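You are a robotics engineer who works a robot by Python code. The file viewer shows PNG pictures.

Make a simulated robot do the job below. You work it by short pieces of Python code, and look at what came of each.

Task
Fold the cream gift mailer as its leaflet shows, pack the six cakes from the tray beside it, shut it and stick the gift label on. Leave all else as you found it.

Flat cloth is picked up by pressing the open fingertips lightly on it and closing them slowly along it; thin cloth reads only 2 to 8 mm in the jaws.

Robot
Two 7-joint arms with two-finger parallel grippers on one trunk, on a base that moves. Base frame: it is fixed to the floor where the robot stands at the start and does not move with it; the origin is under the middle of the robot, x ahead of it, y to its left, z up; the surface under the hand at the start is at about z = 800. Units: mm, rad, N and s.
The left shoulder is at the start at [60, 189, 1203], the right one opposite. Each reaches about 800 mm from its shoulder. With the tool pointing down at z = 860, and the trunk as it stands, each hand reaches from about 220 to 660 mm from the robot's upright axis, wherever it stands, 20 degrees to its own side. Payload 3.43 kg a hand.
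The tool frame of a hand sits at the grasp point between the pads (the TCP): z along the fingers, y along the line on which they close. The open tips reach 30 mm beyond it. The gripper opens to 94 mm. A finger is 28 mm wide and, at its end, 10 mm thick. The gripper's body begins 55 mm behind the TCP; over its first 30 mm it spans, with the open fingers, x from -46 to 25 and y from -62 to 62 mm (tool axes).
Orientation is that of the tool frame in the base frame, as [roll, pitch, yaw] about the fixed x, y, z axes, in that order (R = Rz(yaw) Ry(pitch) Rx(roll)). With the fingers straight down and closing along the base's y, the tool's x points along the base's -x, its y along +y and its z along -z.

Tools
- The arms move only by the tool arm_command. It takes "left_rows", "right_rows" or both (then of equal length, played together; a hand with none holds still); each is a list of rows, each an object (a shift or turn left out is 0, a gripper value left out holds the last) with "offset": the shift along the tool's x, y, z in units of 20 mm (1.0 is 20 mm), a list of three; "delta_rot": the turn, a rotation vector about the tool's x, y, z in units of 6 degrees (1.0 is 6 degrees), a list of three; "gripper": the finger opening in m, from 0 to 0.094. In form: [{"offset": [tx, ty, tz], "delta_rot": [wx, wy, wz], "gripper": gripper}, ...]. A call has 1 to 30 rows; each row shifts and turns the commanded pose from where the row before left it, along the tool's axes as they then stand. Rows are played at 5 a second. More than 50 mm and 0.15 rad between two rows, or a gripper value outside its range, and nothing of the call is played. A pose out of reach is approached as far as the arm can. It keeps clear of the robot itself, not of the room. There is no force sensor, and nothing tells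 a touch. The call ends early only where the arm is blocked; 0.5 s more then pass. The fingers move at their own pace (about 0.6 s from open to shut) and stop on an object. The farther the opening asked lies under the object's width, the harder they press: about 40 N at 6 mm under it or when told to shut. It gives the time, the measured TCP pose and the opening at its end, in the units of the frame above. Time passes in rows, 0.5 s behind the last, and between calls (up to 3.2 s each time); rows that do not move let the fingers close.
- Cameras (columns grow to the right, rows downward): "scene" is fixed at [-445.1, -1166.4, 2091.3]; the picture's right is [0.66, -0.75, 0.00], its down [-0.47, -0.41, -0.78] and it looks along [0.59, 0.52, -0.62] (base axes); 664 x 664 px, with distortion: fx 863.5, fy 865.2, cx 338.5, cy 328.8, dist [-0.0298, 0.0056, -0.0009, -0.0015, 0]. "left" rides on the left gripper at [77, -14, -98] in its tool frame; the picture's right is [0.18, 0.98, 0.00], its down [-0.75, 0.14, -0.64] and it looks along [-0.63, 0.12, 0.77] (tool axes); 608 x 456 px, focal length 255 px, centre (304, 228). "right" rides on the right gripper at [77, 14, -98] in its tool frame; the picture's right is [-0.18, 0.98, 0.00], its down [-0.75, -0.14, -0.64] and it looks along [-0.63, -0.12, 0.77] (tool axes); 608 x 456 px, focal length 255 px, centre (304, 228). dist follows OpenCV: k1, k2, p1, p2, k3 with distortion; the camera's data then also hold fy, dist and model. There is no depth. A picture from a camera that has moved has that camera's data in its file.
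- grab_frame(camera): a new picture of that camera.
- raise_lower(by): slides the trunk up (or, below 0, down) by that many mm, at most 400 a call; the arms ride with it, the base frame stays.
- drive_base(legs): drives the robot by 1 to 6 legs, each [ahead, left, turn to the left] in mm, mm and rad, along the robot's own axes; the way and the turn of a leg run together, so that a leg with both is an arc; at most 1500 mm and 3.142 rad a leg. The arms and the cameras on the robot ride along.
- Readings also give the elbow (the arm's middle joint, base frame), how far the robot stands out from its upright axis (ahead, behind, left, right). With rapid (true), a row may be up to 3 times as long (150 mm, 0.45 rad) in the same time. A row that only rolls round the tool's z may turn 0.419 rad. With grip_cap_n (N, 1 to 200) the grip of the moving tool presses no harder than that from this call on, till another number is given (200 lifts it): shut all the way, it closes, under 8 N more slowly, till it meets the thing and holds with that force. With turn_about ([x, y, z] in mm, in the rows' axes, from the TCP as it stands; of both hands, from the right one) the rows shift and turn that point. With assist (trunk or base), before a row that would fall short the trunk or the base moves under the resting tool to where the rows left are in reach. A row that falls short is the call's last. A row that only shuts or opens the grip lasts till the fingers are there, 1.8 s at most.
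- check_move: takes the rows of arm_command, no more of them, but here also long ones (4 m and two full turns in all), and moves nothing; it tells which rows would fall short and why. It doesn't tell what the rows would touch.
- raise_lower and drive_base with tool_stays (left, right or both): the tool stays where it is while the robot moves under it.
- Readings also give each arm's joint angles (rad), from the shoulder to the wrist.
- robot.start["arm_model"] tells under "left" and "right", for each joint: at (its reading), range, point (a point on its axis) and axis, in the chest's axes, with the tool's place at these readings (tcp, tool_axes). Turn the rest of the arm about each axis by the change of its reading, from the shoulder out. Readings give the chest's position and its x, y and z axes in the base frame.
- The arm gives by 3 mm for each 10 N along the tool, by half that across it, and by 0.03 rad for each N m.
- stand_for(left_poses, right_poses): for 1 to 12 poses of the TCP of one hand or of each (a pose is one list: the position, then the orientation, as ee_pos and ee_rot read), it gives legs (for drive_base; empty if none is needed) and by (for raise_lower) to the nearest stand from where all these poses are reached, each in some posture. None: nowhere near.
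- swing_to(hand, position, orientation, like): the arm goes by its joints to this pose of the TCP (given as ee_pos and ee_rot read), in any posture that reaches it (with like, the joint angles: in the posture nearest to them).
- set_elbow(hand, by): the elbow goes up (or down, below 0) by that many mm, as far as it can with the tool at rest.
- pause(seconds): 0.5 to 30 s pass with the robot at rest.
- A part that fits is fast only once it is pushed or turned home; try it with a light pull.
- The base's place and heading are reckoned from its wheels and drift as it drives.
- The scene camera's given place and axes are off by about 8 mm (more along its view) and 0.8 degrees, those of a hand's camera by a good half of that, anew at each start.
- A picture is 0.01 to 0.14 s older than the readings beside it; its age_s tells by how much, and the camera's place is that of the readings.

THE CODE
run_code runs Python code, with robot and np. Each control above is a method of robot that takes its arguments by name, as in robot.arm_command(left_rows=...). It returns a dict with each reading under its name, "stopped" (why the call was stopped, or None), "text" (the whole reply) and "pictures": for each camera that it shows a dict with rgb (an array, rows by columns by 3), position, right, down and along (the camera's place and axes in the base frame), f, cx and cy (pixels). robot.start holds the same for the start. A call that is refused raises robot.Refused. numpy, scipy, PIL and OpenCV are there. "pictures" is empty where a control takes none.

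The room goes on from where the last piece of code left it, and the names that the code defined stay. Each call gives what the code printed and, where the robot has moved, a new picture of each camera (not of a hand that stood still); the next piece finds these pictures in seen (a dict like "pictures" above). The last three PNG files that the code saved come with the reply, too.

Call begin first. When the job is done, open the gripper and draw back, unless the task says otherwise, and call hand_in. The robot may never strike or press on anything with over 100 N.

Request:
begin()

```text
The code runs in /workdir/runs/start0.
t: 0.0
left_ee_pos: [413.6, 218.7, 1112.9]
left_ee_rot: [-3.141, 0.0, 3.141]
left_gripper_width: 93.9
left_joint angles: [0.087, 0.209, 0.271, 1.866, 0.0, 0.794, -0.087]
left_elbow: [197.9, 202.1, 1485.1]
right_ee_pos: [331.0, -424.7, 1075.5]
right_ee_rot: [3.141, -0.001, -3.141]
right_gripper_width: 94.1
right_joint angles: [0.719, 0.262, 0.332, 1.859, 0.0, 0.689, -0.719]
right_elbow: [176.4, -293.7, 1466.8]
trunk travel left (down, up): [-775.0, 215.0]
robot x, y, heading: [1.5, -1.6, -0.006]
stands out: [461.0, 230.0, 281.0, 487.0]
chest position: [0.5, -1.1, 1203.0]
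chest axes: [[1.0, 0.0, -0.0012], [0.0, 1.0, 0.0006], [0.0012, -0.0006, 1.0]]
at 0 s; pictures: scene, right, left
```

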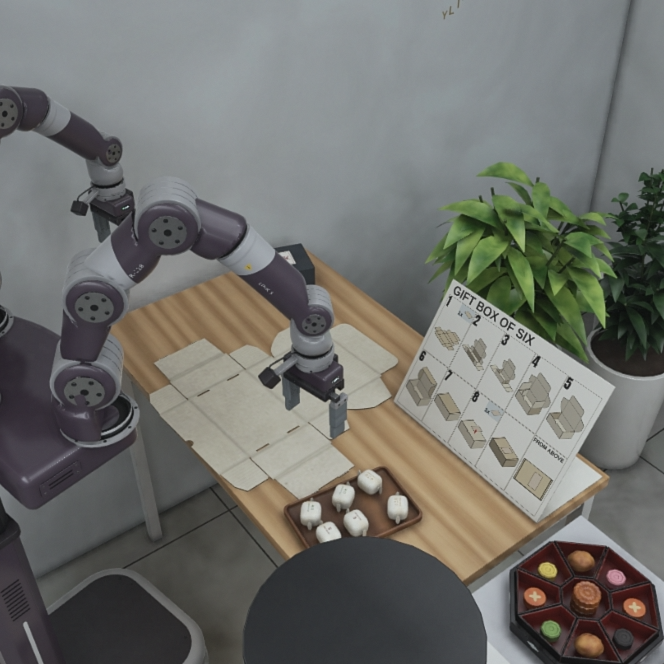

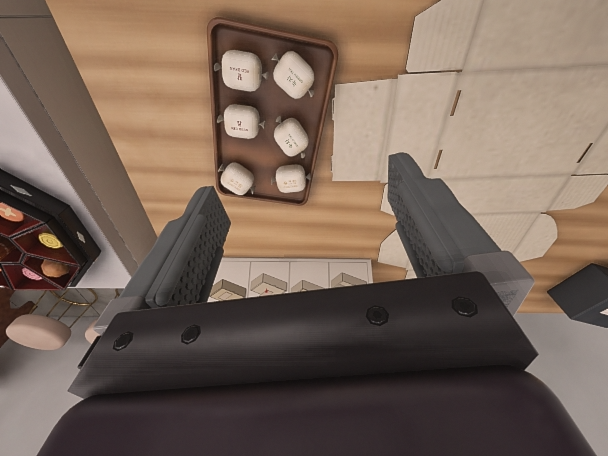

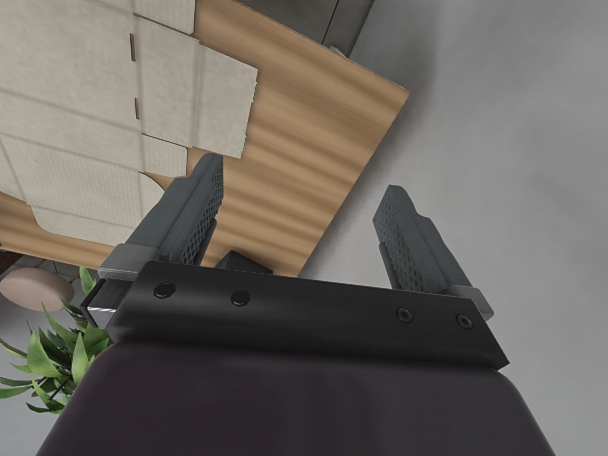

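```python
from PIL import Image
import cv2, os, json
print(robot.start.keys())
for k,v in robot.start.items():
    if k not in('pictures','text'): print(k,v)
for k,v in robot.start['pictures'].items():
    print(k,{a:b for a,b in v.items() if a!='rgb'})
im=Image.fromarray(robot.start['pictures']['scene']['rgb'])
im.crop((380,260,630,530)).resize((1250,1350),Image.LANCZOS).save('leaf.png')
im.crop((130,230,450,560)).resize((1280,1320),Image.LANCZOS).save('blank.png')
print(os.listdir('.'))
```

```text
dict_keys(['stopped', 'text', 't', 'left_ee_pos', 'left_ee_rot', 'left_gripper_width', 'left_joint angles', 'left_elbow', 'right_ee_pos', 'right_ee_rot', 'right_gripper_width', 'right_joint angles', 'right_elbow', 'trunk travel left (down, up)', 'robot x, y, heading', 'stands out', 'chest position', 'chest axes', 'pictures', 'arm_model'])
stopped None
t 0.0
left_ee_pos [413.6, 218.7, 1112.9]
left_ee_rot [-3.141, 0.0, 3.141]
left_gripper_width 93.9
left_joint angles [0.087, 0.209, 0.271, 1.866, 0.0, 0.794, -0.087]
left_elbow [197.9, 202.1, 1485.1]
right_ee_pos [331.0, -424.7, 1075.5]
right_ee_rot [3.141, -0.001, -3.141]
right_gripper_width 94.1
right_joint angles [0.719, 0.262, 0.332, 1.859, 0.0, 0.689, -0.719]
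right_elbow [176.4, -293.7, 1466.8]
trunk travel left (down, up) [-775.0, 215.0]
robot x, y, heading [1.5, -1.6, -0.006]
stands out [461.0, 230.0, 281.0, 487.0]
chest position [0.5, -1.1, 1203.0]
chest axes [[1.0, 0.0, -0.0012], [0.0, 1.0, 0.0006], [0.0012, -0.0006, 1.0]]
arm_model {'left': {'at': [0.08674, 0.20996, 0.27105, 1.86628, -0.00017, 0.7943, -0.08674], 'range': [[-2.25147, 2.25147], [-0.31416, 2.70526], [-0.45379, 1.65806], [0.03491, 2.56563], [-2.86234, 2.86234], [-2.00713, 0.95993], [-3.00197, 3.00197]], 'point': [[58.7, 189.5, -99.6], [58.6, 189.5, 0.4], [91.4, 192.5, 155.7], [195.0, 201.6, 280.5], [280.8, 209.0, 244.7], [411.7, 220.3, 115.9], [411.7, 220.3, 45.9]], 'axis': [[-0.0012, 0.0006, 1.0], [-0.0866, 0.9962, -0.0007], [-0.0866, 0.9962, -0.0007], [-0.0866, 0.9962, -0.0007], [-0.7115, -0.0614, 0.7], [-0.0866, 0.9962, -0.0006], [-0.0013, 0.0005, 1.0]], 'slides': [False, False, False, False, False, False, False], 'tcp': [411.9, 220.2, -89.1], 'tool_axes': [[-1.0, 0.0, -0.0013], [0.0, 1.0, -0.0005], [0.0013, -0.0005, -1.0]]}, 'right': {'at': [0.71873, 0.26128, 0.33196, 1.8593, -0.00017, 0.68888, -0.71838], 'range': [[-2.25147, 2.25147], [-0.31416, 2.70526], [-0.45379, 1.65806], [0.03491, 2.56563], [-2.86234, 2.86234], [-2.00713, 0.95993], [-3.00197, 3.00197]], 'point': [[58.7, -188.2, -99.4], [58.6, -188.1, 0.6], [89.3, -215.1, 154.0], [177.6, -292.4, 266.4], [239.2, -346.2, 221.7], [327.4, -423.3, 79.9], [327.5, -423.4, 9.9]], 'axis': [[0.0012, -0.0006, -1.0], [0.6584, 0.7527, 0.0003], [0.6584, 0.7527, 0.0003], [0.6584, 0.7527, 0.0003], [0.4795, -0.4191, -0.771], [0.6583, 0.7528, 0.0003], [0.0012, -0.0007, -1.0]], 'slides': [False, False, False, False, False, False, False], 'tcp': [327.7, -423.5, -125.1], 'tool_axes': [[-1.0, 0.0001, -0.0012], [0.0001, 1.0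, -0.0007], [0.0012, -0.0007, -1.0]]}}
scene {'position': array([ -445.1, -1166.4,  2091.3]), 'right': array([ 0.6592, -0.752 ,  0.    ]), 'down': array([-0.4675, -0.4098, -0.7833]), 'along': array([ 0.589 ,  0.5163, -0.6217]), 'f': 863.5, 'cx': 338.5, 'cy': 328.8, 'fy': 865.2, 'dist': array([-0.0298,  0.0056, -0.0009, -0.0015,  0.    ]), 'model': 'radial', 'age_s': 0.108}
right {'position': array([ 252.5, -408.8, 1173.3]), 'right': array([1.851e-01, 9.827e-01, 9.000e-04]), 'down': array([ 0.7548, -0.1427,  0.6403]), 'along': array([ 0.6294, -0.1178, -0.7682]), 'f': 254.6, 'cx': 304.0, 'cy': 228.0, 'age_s': 0.14}
left {'position': array([ 336.4,  203.8, 1210.2]), 'right': array([-0.1841,  0.9829,  0.    ]), 'down': array([0.7552, 0.1414, 0.6401]), 'along': array([ 0.6291,  0.1179, -0.7683]), 'f': 254.6, 'cx': 304.0, 'cy': 228.0, 'age_s': 0.114}
['now.json', '.link', 'leaf.png', '.new', '.mark', 'blank.png', '.shown', 'printed.txt', 'pics']
at 0 s; pictures: leaf.png, blank.png
```

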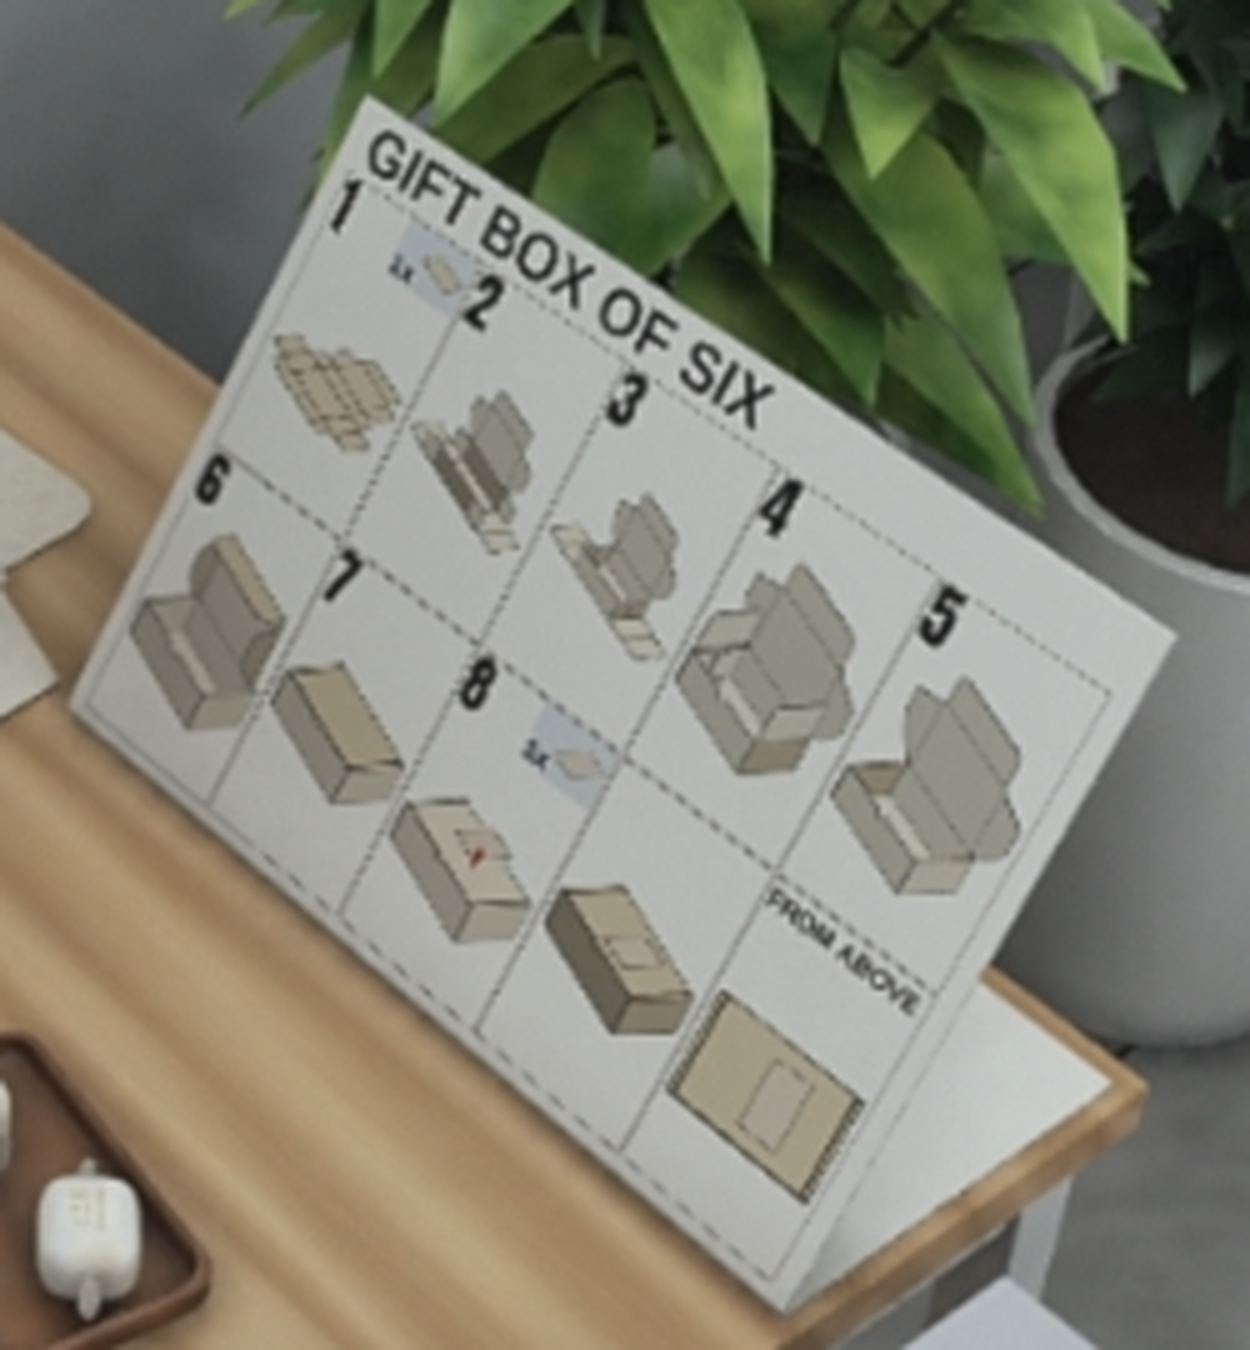

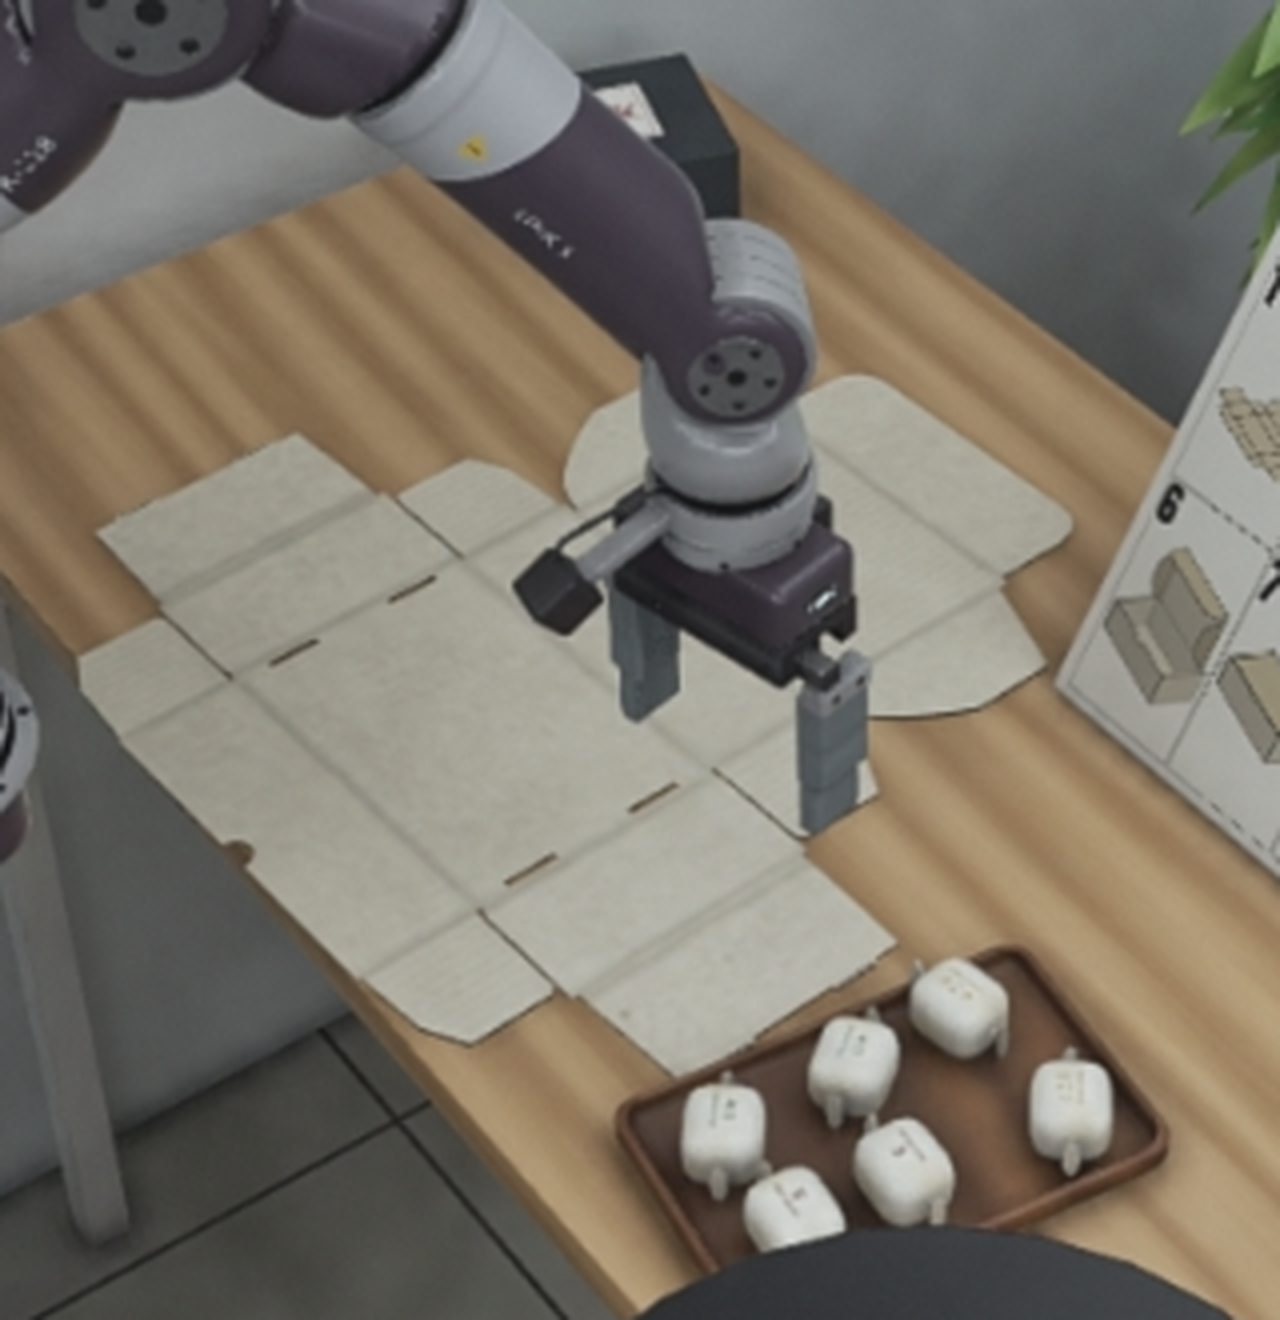

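```python
from scipy.spatial.transform import Rotation as Rot, Slerp
from PIL import ImageDraw
S=dict(robot.start)
def upd(r):
    for k,v in r.items():
        if k not in('pictures','text'): S[k]=v
    return r
def pose(h):
    return np.array(S[h+'_ee_pos'],float), Rot.from_euler('xyz',S[h+'_ee_rot']).as_matrix()
def proj(c,P):
    P=np.atleast_2d(np.array(P,float))-c['position']
    x=P@c['right'];y=P@c['down'];z=P@c['along']
    x=x/z;y=y/z
    if 'dist' in c:
        k1,k2,p1,p2,k3=c['dist'];r2=x*x+y*y
        k=1+k1*r2+k2*r2**2+k3*r2**3
        x,y=x*k+2*p1*x*y+p2*(r2+2*x*x), y*k+p1*(r2+2*y*y)+2*p2*x*y
    u=np.stack([c['f']*x+c['cx'],c.get('fy',c['f'])*y+c['cy']],1)
    u[z<=1]=-1e4
    return u
def ray(c,u,v):
    x=(u-c['cx'])/c['f'];y=(v-c['cy'])/c.get('fy',c['f'])
    if 'dist' in c:
        K=np.array([[c['f'],0,c['cx']],[0,c['fy'],c['cy']],[0,0,1]])
        x,y=cv2.undistortPoints(np.array([[[u,v]]],float),K,np.array(c['dist']))[0,0]
    d=x*c['right']+y*c['down']+c['along']
    return d/np.linalg.norm(d)
def bp(c,u,v,z=800):
    d=ray(c,u,v);return c['position']+d*(z-c['position'][2])/d[2]
def tri(obs):
    A=np.zeros((3,3));b=np.zeros(3)
    for c,u,v in obs:
        d=ray(c,u,v);M=np.eye(3)-np.outer(d,d);A+=M;b+=M@c['position']
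    p=np.linalg.solve(A,b)
    return p,[np.round(proj(c,p)[0]-[u,v],1) for c,u,v in obs]
def ortho(c,xr=(150,900),yr=(-700,350),z=800,s=1.0,grid=50,name=None):
    # up = +x, left = +y
    xs=np.arange(xr[1],xr[0],-1/s);ys=np.arange(yr[1],yr[0],-1/s)
    X,Y=np.meshgrid(xs,ys,indexing='ij')
    uv=proj(c,np.stack([X.ravel(),Y.ravel(),np.full(X.size,z)],1)).astype(np.float32).reshape(X.shape+(2,))
    o=cv2.remap(c['rgb'],uv[...,0],uv[...,1],cv2.INTER_CUBIC)
    im=Image.fromarray(o);d=ImageDraw.Draw(im,'RGBA')
    if grid:
        for x in range(int(np.ceil(xr[0]/grid))*grid,int(xr[1]),grid):
            d.line([(0,(xr[1]-x)*s),(im.width,(xr[1]-x)*s)],fill=(0,0,255,60));d.text((2,(xr[1]-x)*s),str(x),fill=(255,0,0,255))
        for y in range(int(np.ceil(yr[0]/grid))*grid,int(yr[1]),grid):
            d.line([((yr[1]-y)*s,0),((yr[1]-y)*s,im.height)],fill=(0,0,255,60));d.text(((yr[1]-y)*s+2,2),str(y),fill=(255,0,0,255))
    if name: im.save(name)
    return im
P0=robot.start['pictures']
ortho(P0['scene'],name='o1.png',s=1.2);ortho(P0['right'],name='o2.png',s=1.2);ortho(P0['left'],name='o3.png',s=1.2)
print(open('now.json').read()[:1500]); print(os.listdir('pics'))
```

```text
{"scene": "pics/001_scene", "right": "pics/001_right", "left": "pics/001_left"}
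['001_scene.png', '001_right.png', '000_scene.png', '000_left.json', '001_right.json', '000_left.png', '000_scene.json', '000_right.png', '001_left.png', '001_left.json', '001_scene.json', '000_right.json']
at 0 s; pictures: o1.png, o2.png, o3.png
```

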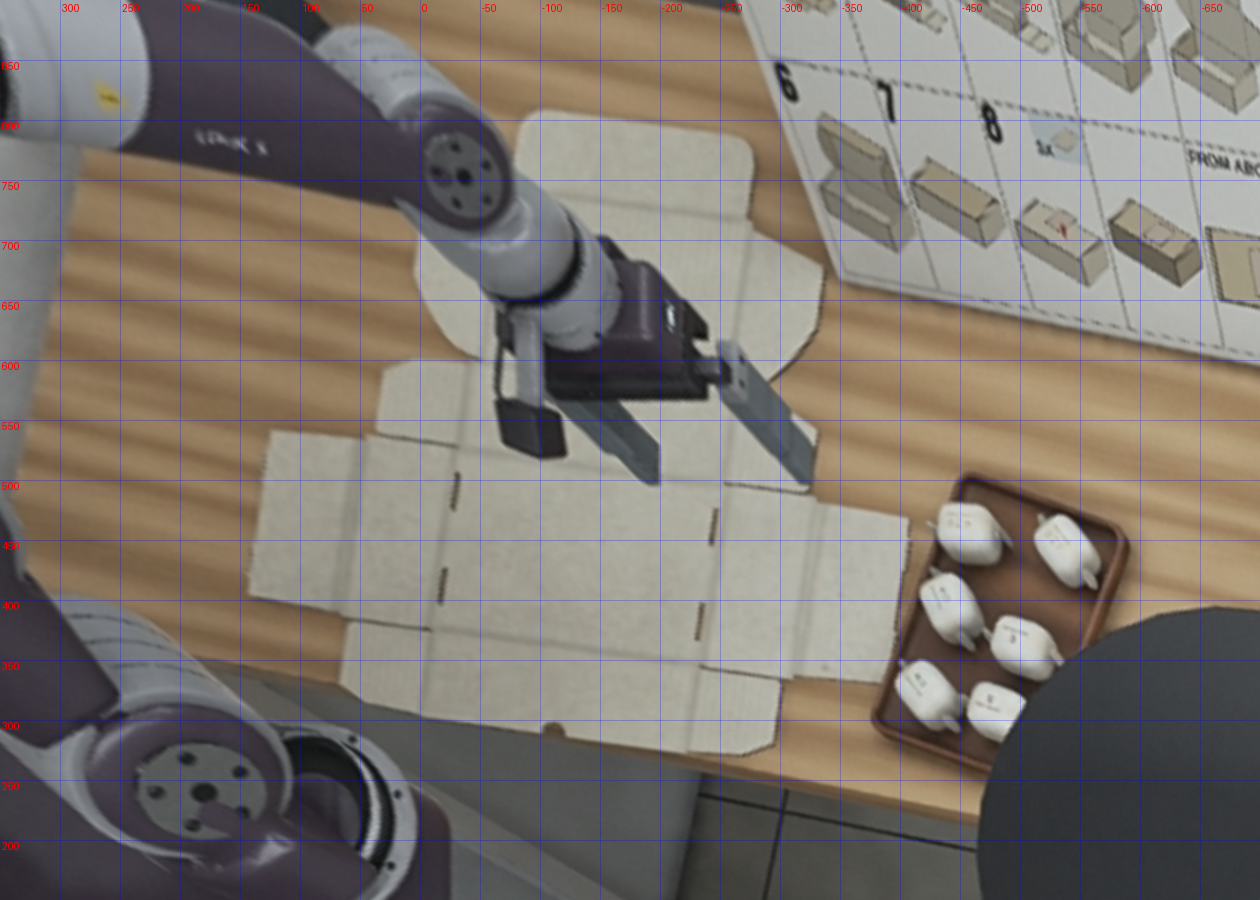

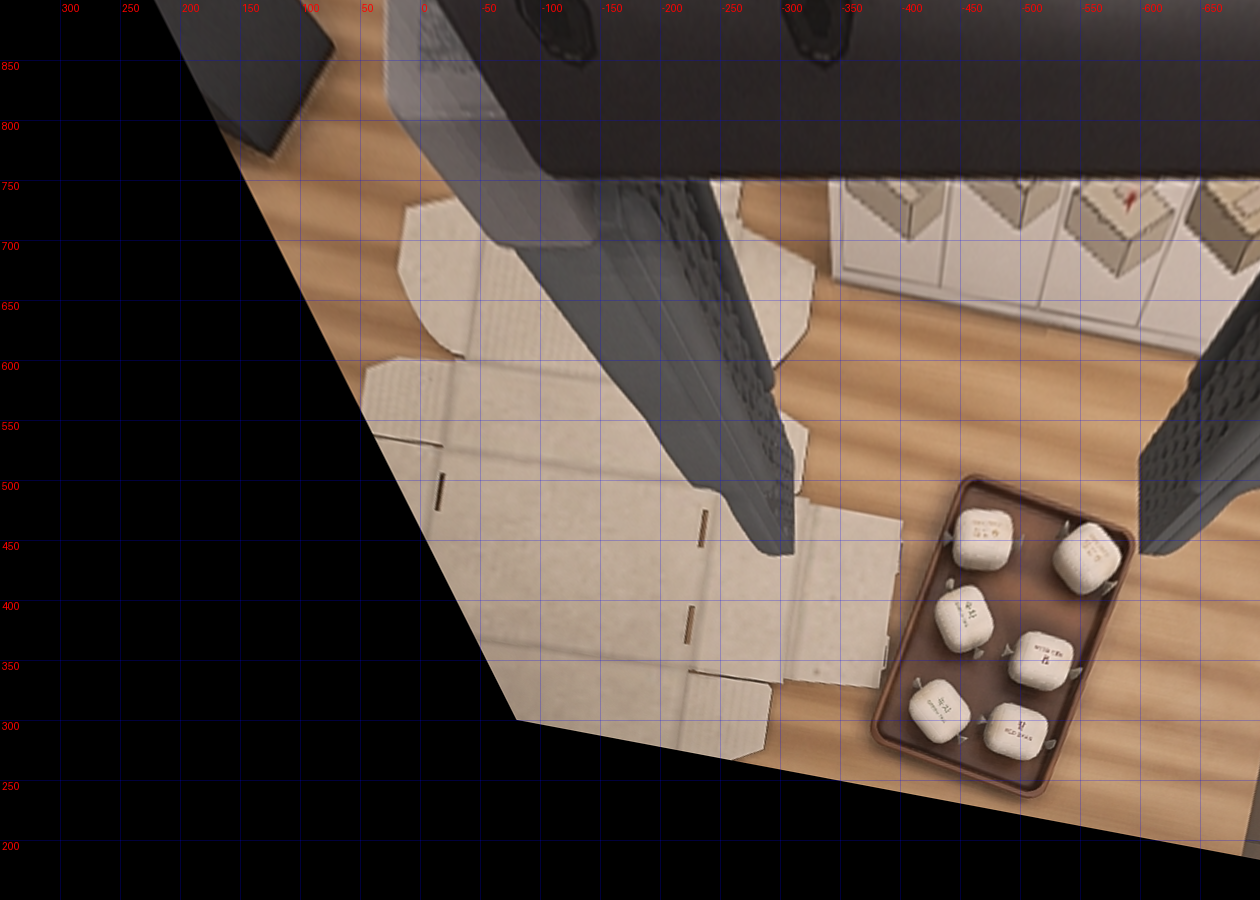

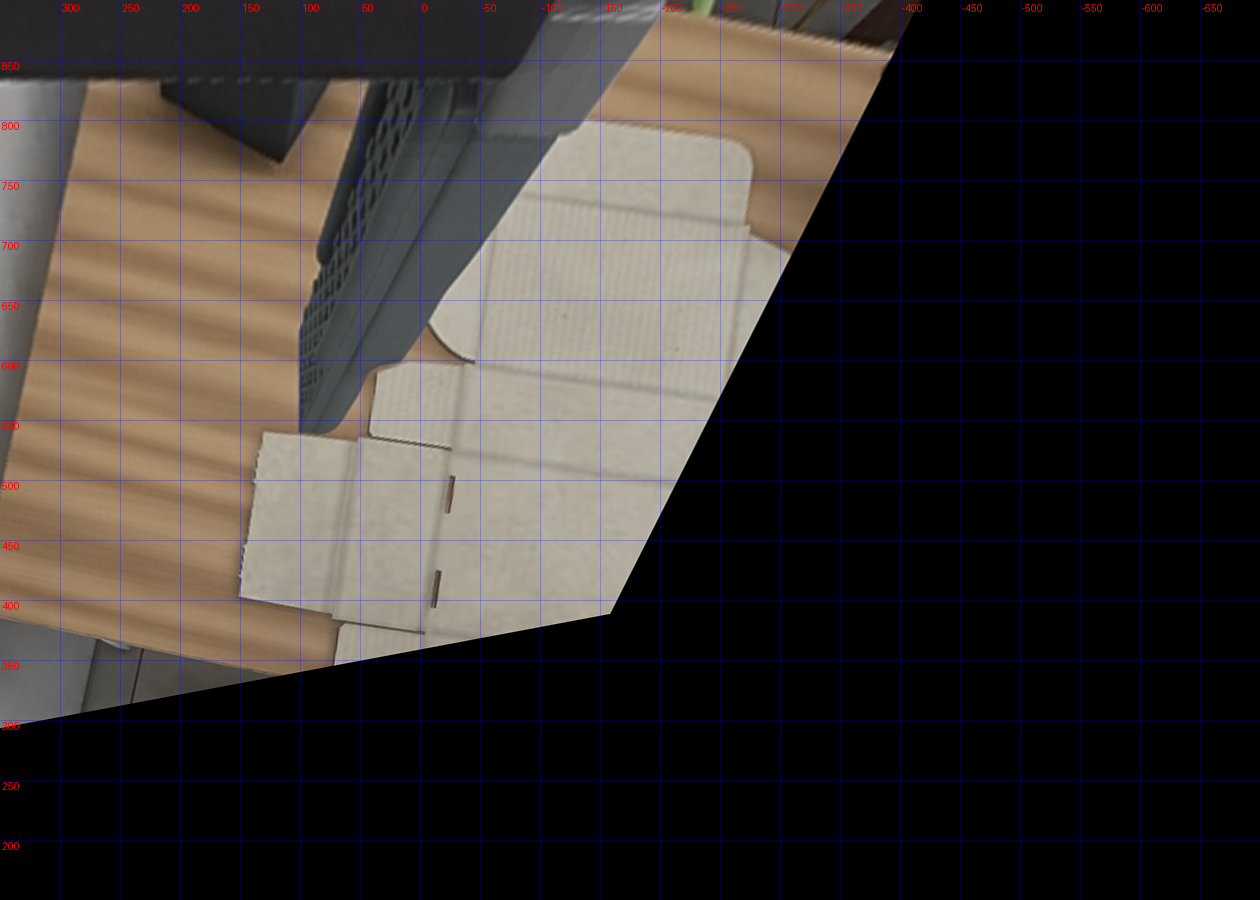

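```python
def Rz(a): return Rot.from_euler('z',a,degrees=True).as_matrix()
def Ry(a): return Rot.from_euler('y',a,degrees=True).as_matrix()
def Rx(a): return Rot.from_euler('x',a,degrees=True).as_matrix()
RD=np.diag([-1.,1,-1])
def mk(z,x):
    z=np.array(z,float);z/=np.linalg.norm(z);x=np.array(x,float);x-=z*(x@z);x/=np.linalg.norm(x)
    return np.stack([x,np.cross(z,x),z],1)
def interp(a,b,n):
    (p0,R0),(p1,R1)=a,b
    rv=Rot.from_matrix(R0.T@R1).as_rotvec()
    return [(p0+(np.array(p1)-p0)*t,R0@Rot.from_rotvec(rv*t).as_matrix()) for t in np.arange(1,n+1)/n]
def nsteps(a,b,v=30,w=0.12):
    return max(1,int(np.ceil(max(np.linalg.norm(np.array(b[0])-a[0])/v,np.linalg.norm(Rot.from_matrix(a[1].T@b[1]).as_rotvec())/w))))
def torows(a,path,g=None):
    rows=[];p,R=a
    for i,(q,Q) in enumerate(path):
        r={'offset':(R.T@(np.array(q)-p)/20).tolist(),'delta_rot':(Rot.from_matrix(R.T@Q).as_rotvec()/np.radians(6)).tolist()}
        gi=g[i] if isinstance(g,(list,np.ndarray)) else g
        if gi is not None: r['gripper']=float(gi)/1000
        rows.append(r);p,R=np.array(q,float),Q
    return rows
def st():
    for h in('left','right'):
        print(h,S[h+'_ee_pos'],S[h+'_ee_rot'],S[h+'_gripper_width'],S[h+'_joint angles'])
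    print('t',S['t'],'base',S['robot x, y, heading'],'chest',S['chest position'])
c=P0['scene']
A=bp(c,394,401);B=bp(c,537,521);print(A,B,np.linalg.norm(A-B))
e=(B-A)/np.linalg.norm(B-A)
for (u,v),Q in (((453,279),A),((615,387),B)):
    d=ray(c,u,v);t=((Q-c['position'])@e)/(d@e);print(c['position']+t*d)
```

```text
[ 668.13203187 -351.35346379  800.        ] [ 587.51968071 -759.22572355  800.        ] 415.76210919029387
[ 812.20241791 -379.82770364 1060.72223267]
[ 734.56602073 -788.28813443 1056.92503182]
at 0 s; pictures: none, as the robot has not moved
```

```python
CMD={h:pose(h) for h in('left','right')}
def play(paths,grips=None,chk=False,verbose=True,**kw):
    # paths: dict hand->list of poses
    grips=grips or {}
    n=max(len(p) for p in paths.values())
    paths={h:list(p)+[p[-1]]*(n-len(p)) for h,p in paths.items()}
    r=None
    for i in range(0,n,30):
        args={}
        for h,p in paths.items():
            g=grips.get(h)
            if isinstance(g,(list,np.ndarray)): g=(list(g)+[g[-1]]*n)[i:i+30]
            args[h+'_rows']=torows(CMD[h],p[i:i+30],g)
        if chk:
            print(robot.check_move(**args)['text']);return
        r=upd(robot.arm_command(**args,**kw))
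        for h,p in paths.items():
            CMD[h]=(np.array(p[i:i+30][-1][0],float),p[i:i+30][-1][1])
            q,Q=pose(h)
            if verbose: print(h,'at',q,'err',np.round(q-CMD[h][0],1),np.round(np.degrees(Rot.from_matrix(Q@CMD[h][1].T).as_rotvec()),1),'w',S[h+'_gripper_width'])
        if r['stopped']:
            print('STOPPED',r['text'])
            for h in paths: CMD[h]=pose(h)
            raise RuntimeError('stopped')
    return r
def path(h,wps,v=30,w=0.12):
    a=CMD[h];out=[]
    for b in wps:
        b=(np.array(b[0],float),b[1] if b[1] is not None else a[1])
        out+=interp(a,b,nsteps(a,b,v,w));a=b
    return out
def go(h,p,R=None,g=None,v=30,w=0.12,**kw):
    return play({h:path(h,[(p,R)],v,w)},{h:g},**kw)
Rl=Rz(-11)@Ry(-40)@RD
print(Rl)
go('right',[590,-545,1035],Rl,chk=True)
r=go('right',[590,-545,1035],Rl)
print(r['text']);print(r['pictures'].keys())
```

```text
[[-0.75197005  0.190809    0.63097779]
 [ 0.14616817  0.98162718 -0.12264966]
 [-0.64278761  0.         -0.76604444]]
every row is in reach
right at [ 586.9 -542.3 1036.3] err [-3.1  2.7  1.3] [0.1 0.  0. ] w 94.1
t: 3.2
left_ee_pos: [413.3, 218.4, 1113.2]
left_ee_rot: [3.14, 0.0, 3.141]
left_gripper_width: 93.9
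left_joint angles: [0.087, 0.208, 0.271, 1.869, -0.002, 0.794, -0.086]
left_elbow: [196.8, 200.2, 1482.1]
right_ee_pos: [586.9, -542.3, 1036.3]
right_ee_rot: [3.139, 0.697, 2.948]
right_gripper_width: 94.1
right_joint angles: [0.693, 0.855, 0.333, 1.045, 0.878, 0.414, -1.229]
right_elbow: [274.8, -367.4, 1334.6]
right joints allow a turn about the tool's z of: [4.189, -2.094]
trunk travel left (down, up): [-775.0, 215.0]
robot x, y, heading: [1.5, -1.6, -0.006]
stands out: [627.0, 230.0, 281.0, 607.0]
chest position: [2.5, -1.6, 1202.4]
chest axes: [[1.0, 0.0, -0.0017], [0.0, 1.0, 0.0009], [0.0017, -0.0009, 1.0]]
dict_keys([])
at 3 s; pictures: scene, right
```

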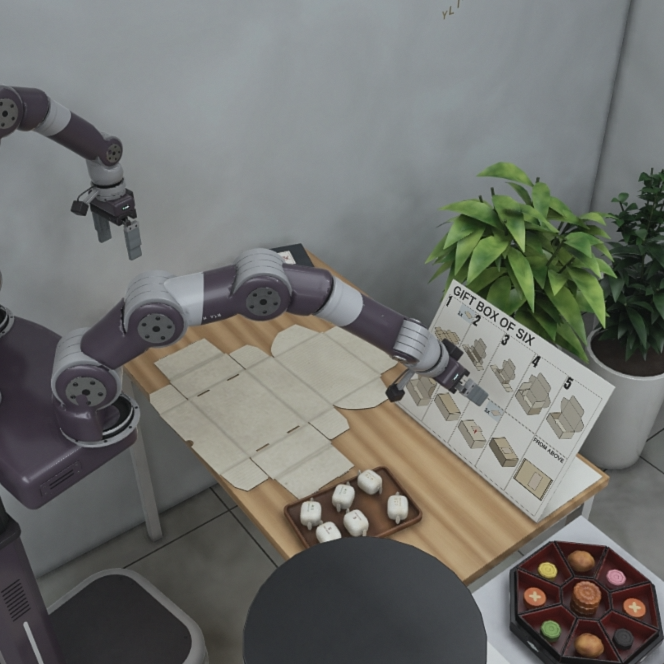

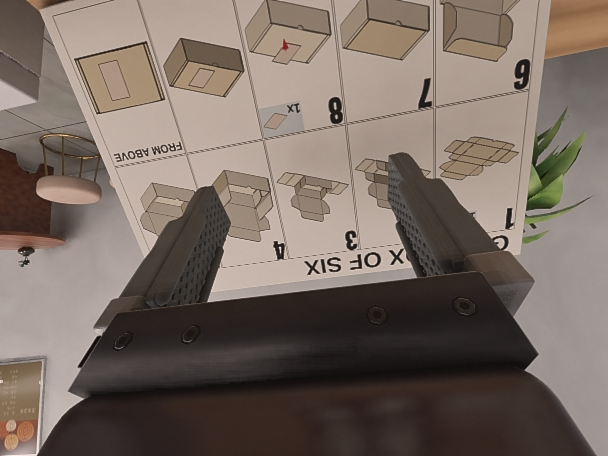

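```python
def orthoP(c,O,ex,ey,w,h,s=3,name=None):
    # O top-left, ex right, ey down
    U,V=np.meshgrid(np.arange(0,w,1/s),np.arange(0,h,1/s))
    P=O+U.reshape(-1,1)*ex+V.reshape(-1,1)*ey
    uv=proj(c,P).astype(np.float32).reshape(U.shape+(2,))
    im=Image.fromarray(cv2.remap(c['rgb'],uv[...,0],uv[...,1],cv2.INTER_CUBIC))
    if name: im.save(name)
    return im
def grab(cam):
    r=robot.grab_frame(camera=cam);upd(r);return r['pictures'][cam]
TL=np.array([812,-380,1060.]);ey=(A-TL)/np.linalg.norm(A-TL);ex=e
nrm=np.cross(ey,ex);print(nrm)
Rl=Rz(-11)@Ry(-40)@RD
def look_leaf(u,v,d):
    p=TL+ex*u+ey*v+nrm*d
    go('right',p,Rl,chk=True)
    go('right',p,Rl);robot.pause(seconds=0.5)
    return grab('right')
c1=look_leaf(110,50,90)
orthoP(c1,TL+ex*-10,ex,ey,270,300,5,'l1.png')
c2=look_leaf(280,50,90)
orthoP(c2,TL+ex*160,ex,ey,270,300,5,'l2.png')
```

```text
[-0.85441407  0.1688674   0.4913857 ]
every row is in reach
right at [ 687.3 -465.  1062.1] err [-2.4  2.9  1.4] [ 0.1  0.1 -0.1] w 94.1
right hand would fall short: row 4, 5, 6 (row 4: the arm is stretched; short by 9.0 mm and 0.0 rad; no clear posture reaches the last pose from here; it does with the base 71.0 mm ahead and -71.0 to the left; with assist the robot looks for a place from which the rows are in reach)
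right at [ 666.1 -570.4 1062.9] err [ 9.4 64.3  2.2] [ 0.1  0.  -0.1] w 94.1
at 8 s; pictures: scene, right, l1.png, l2.png
```

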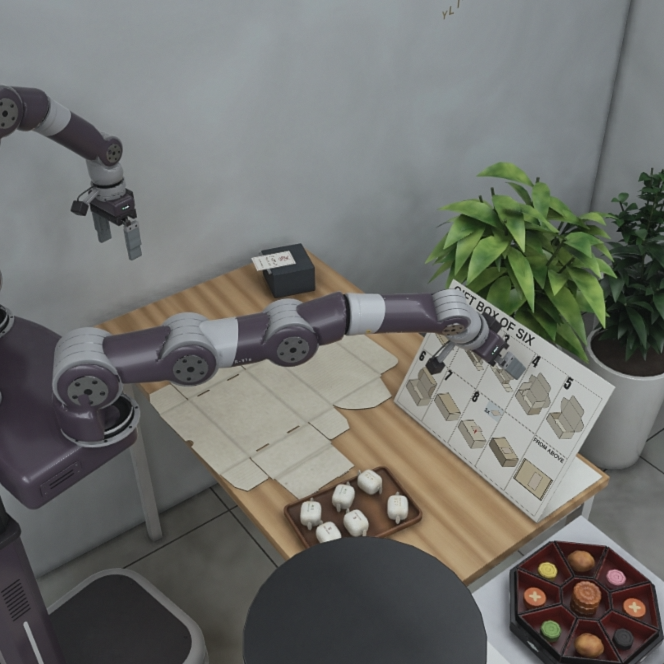

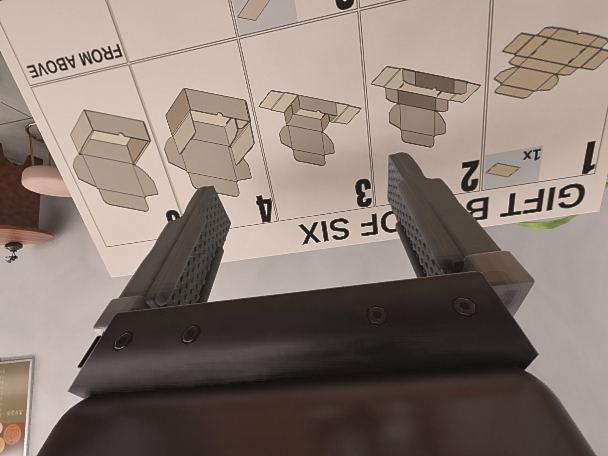

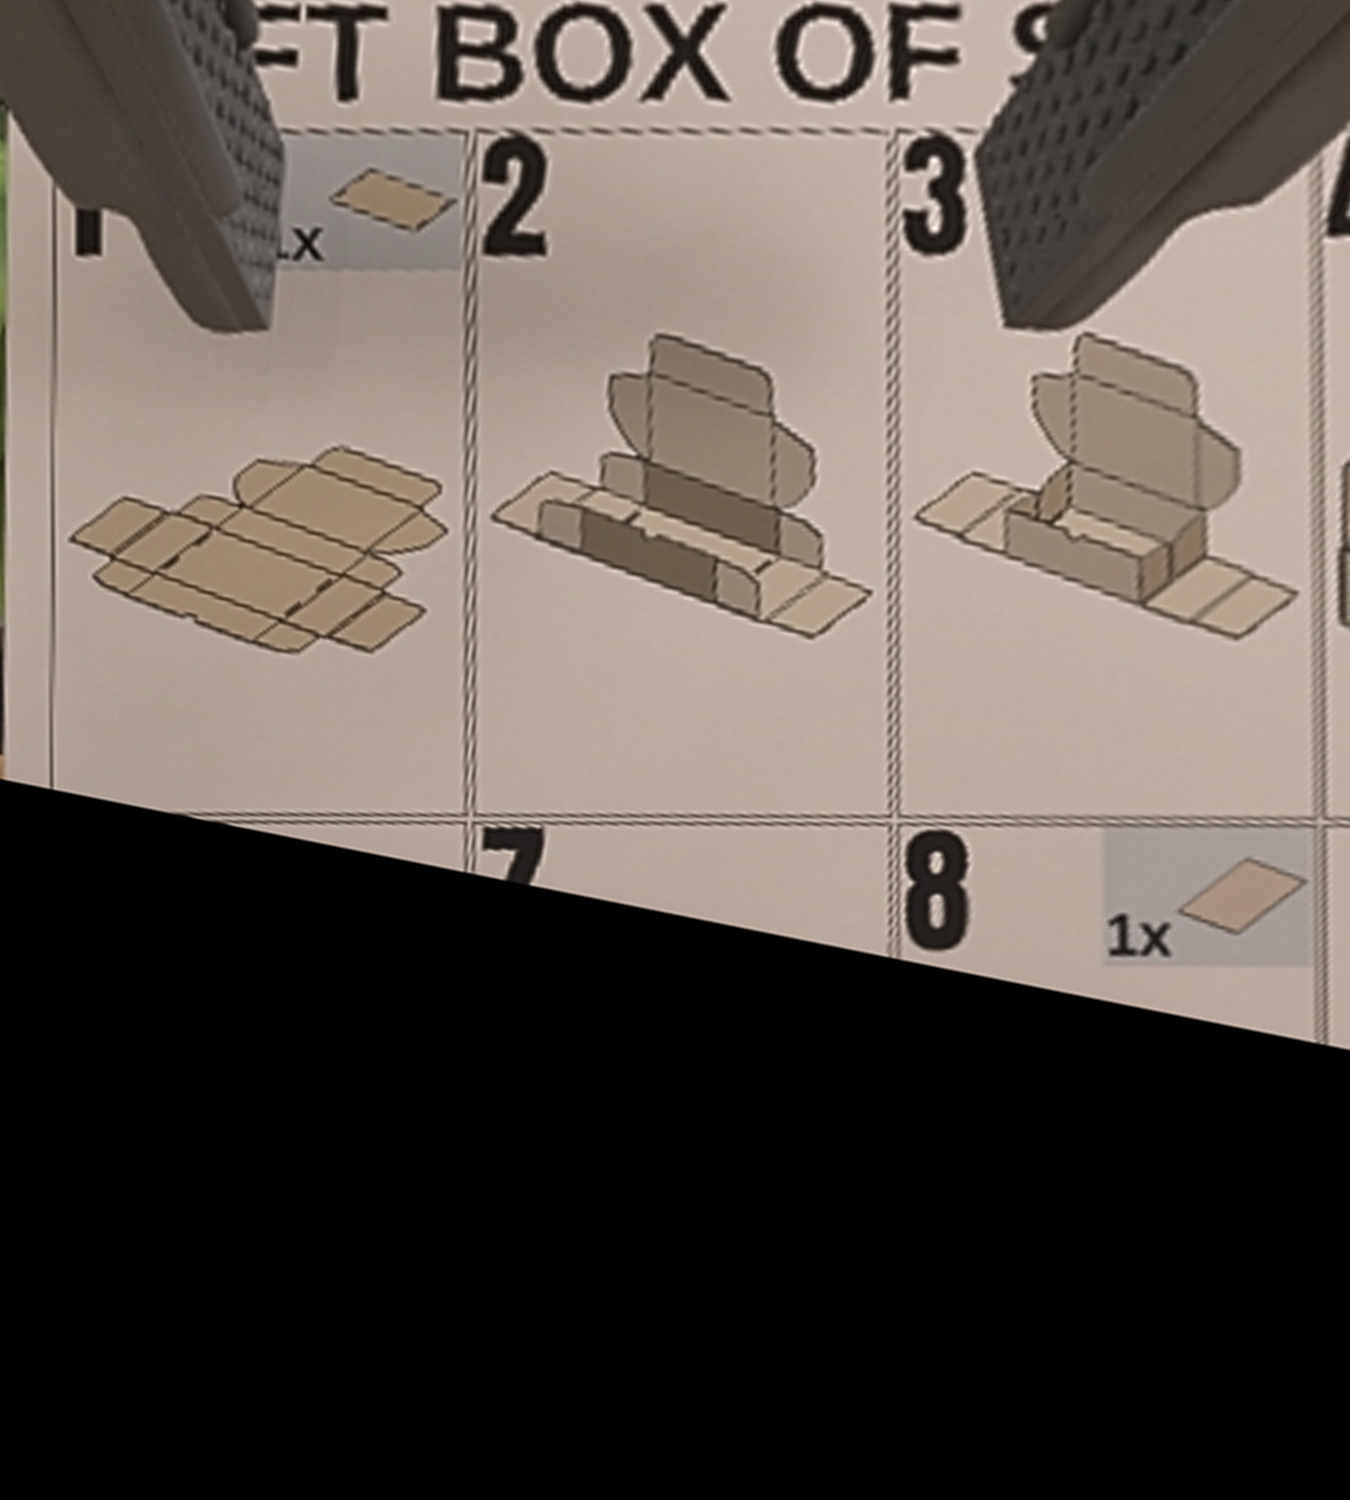

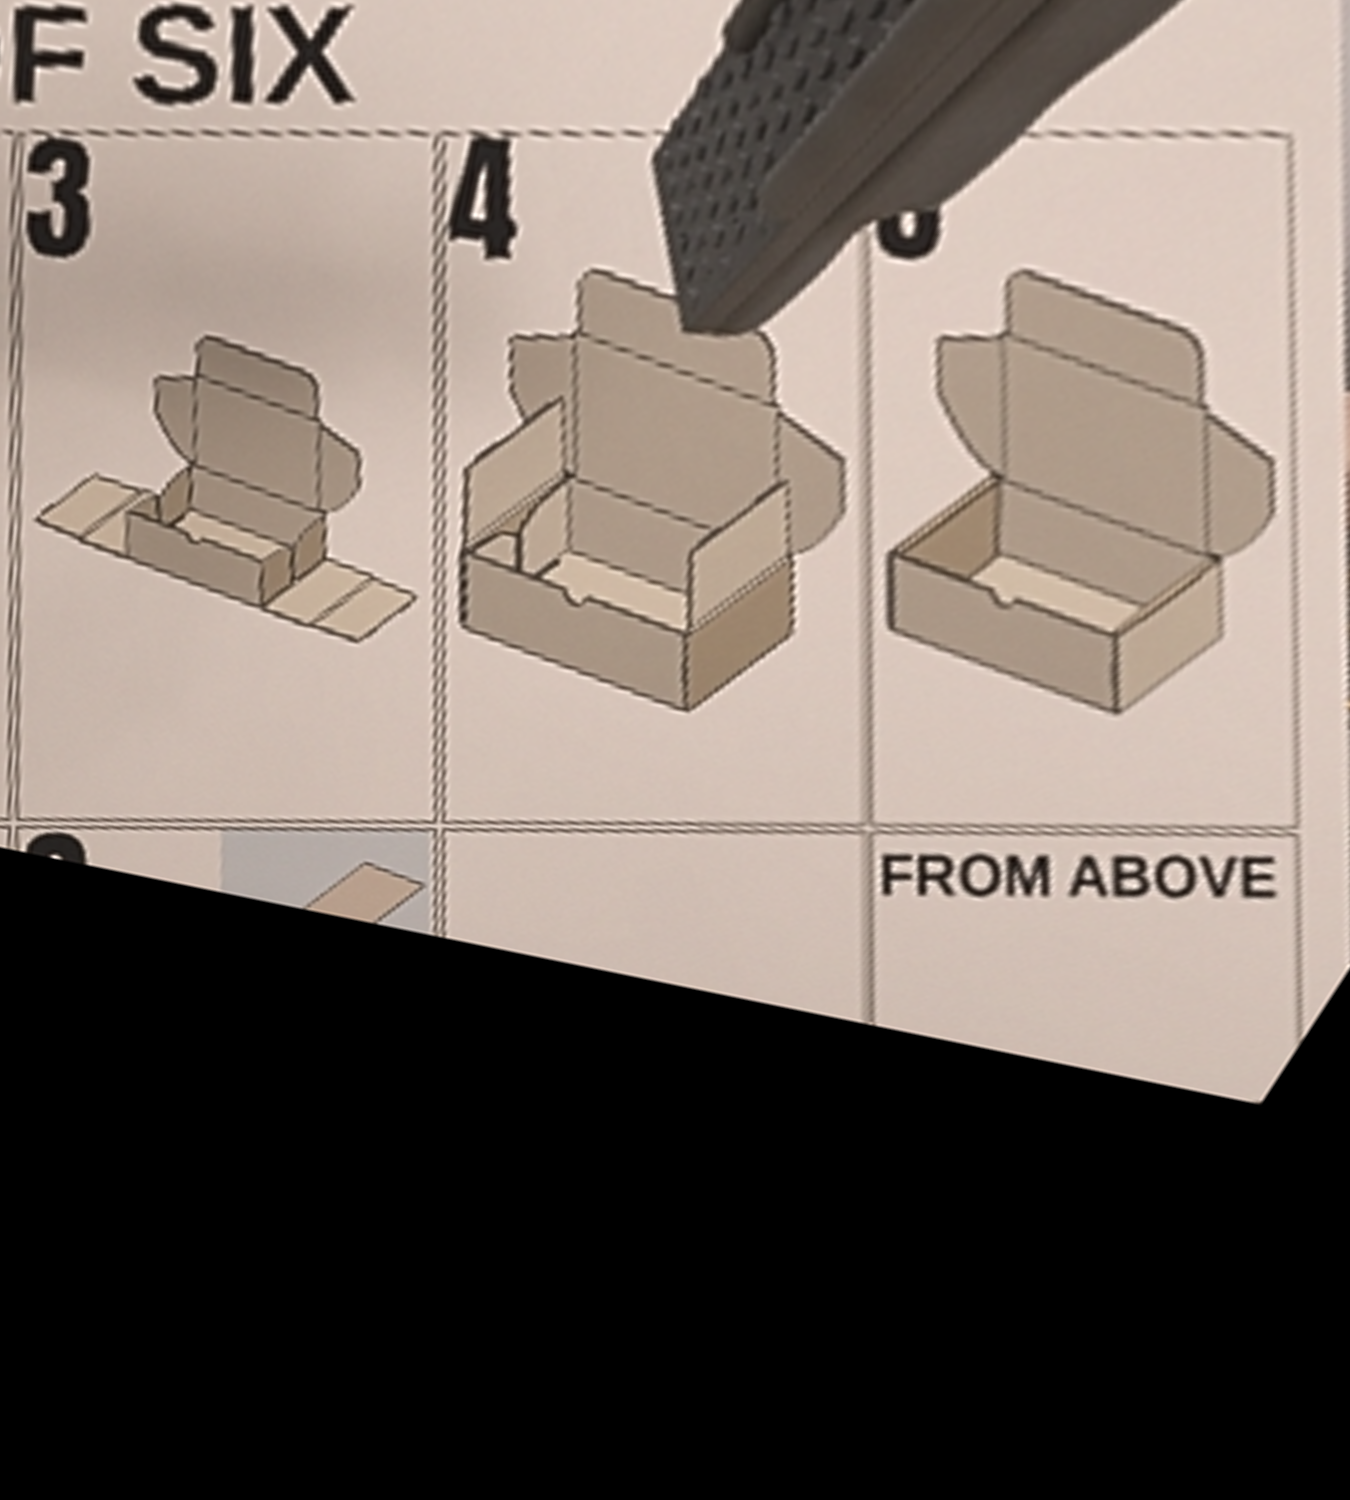

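```python
print(robot.pause(seconds=0.5)['text'])
upd(robot.pause(seconds=0.5))
CMD['right']=pose('right')
c3=look_leaf(110,190,100)
orthoP(c3,TL+ex*-10+ey*150,ex,ey,270,160,5,'l1.png')
c4=look_leaf(290,190,100)
orthoP(c4,TL+ex*160+ey*150,ex,ey,270,160,5,'l2.png')
st()
```

```text
t: 8.0
left_ee_pos: [414.4, 218.7, 1112.5]
left_ee_rot: [3.14, 0.0, 3.141]
left_gripper_width: 93.9
left_joint angles: [0.087, 0.206, 0.271, 1.869, -0.002, 0.794, -0.086]
left_elbow: [196.3, 202.0, 1482.3]
right_ee_pos: [666.1, -570.1, 1062.6]
right_ee_rot: [3.139, 0.697, 2.946]
right_gripper_width: 94.1
right_joint angles: [0.641, 1.489, -0.175, 0.389, 0.389, 0.829, -0.621]
right_elbow: [316.3, -380.4, 1224.5]
trunk travel left (down, up): [-775.0, 215.0]
robot x, y, heading: [1.5, -1.6, -0.006]
stands out: [707.0, 230.0, 280.0, 633.0]
chest position: [2.9, -1.8, 1202.4]
chest axes: [[1.0, 0.0, -0.002], [0.0, 1.0, 0.001], [0.002, -0.001, 1.0]]
every row is in reach
right at [ 613.5 -453.3  940.3] err [-0.2 -0.5 -3.4] [-0.   0.  -0.1] w 94.1
every row is in reach
right at [ 578.4 -627.3  944.4] err [-0.4  2.1  0.7] [-0.3 -0.2 -0.2] w 94.1
left [413.2, 218.0, 1112.4] [3.14, 0.0, 3.141] 93.9 [0.089, 0.211, 0.274, 1.869, 0.0, 0.787, -0.087]
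right [578.4, -627.3, 944.4] [-3.136, 0.702, 2.95] 94.1 [0.817, 1.351, 0.18, 0.581, 0.777, 0.565, -1.197]
t 12.7 base [1.5, -1.6, -0.006] chest [2.6, -2.4, 1204.0]
at 13 s; pictures: scene, right, l1.png, l2.png
```

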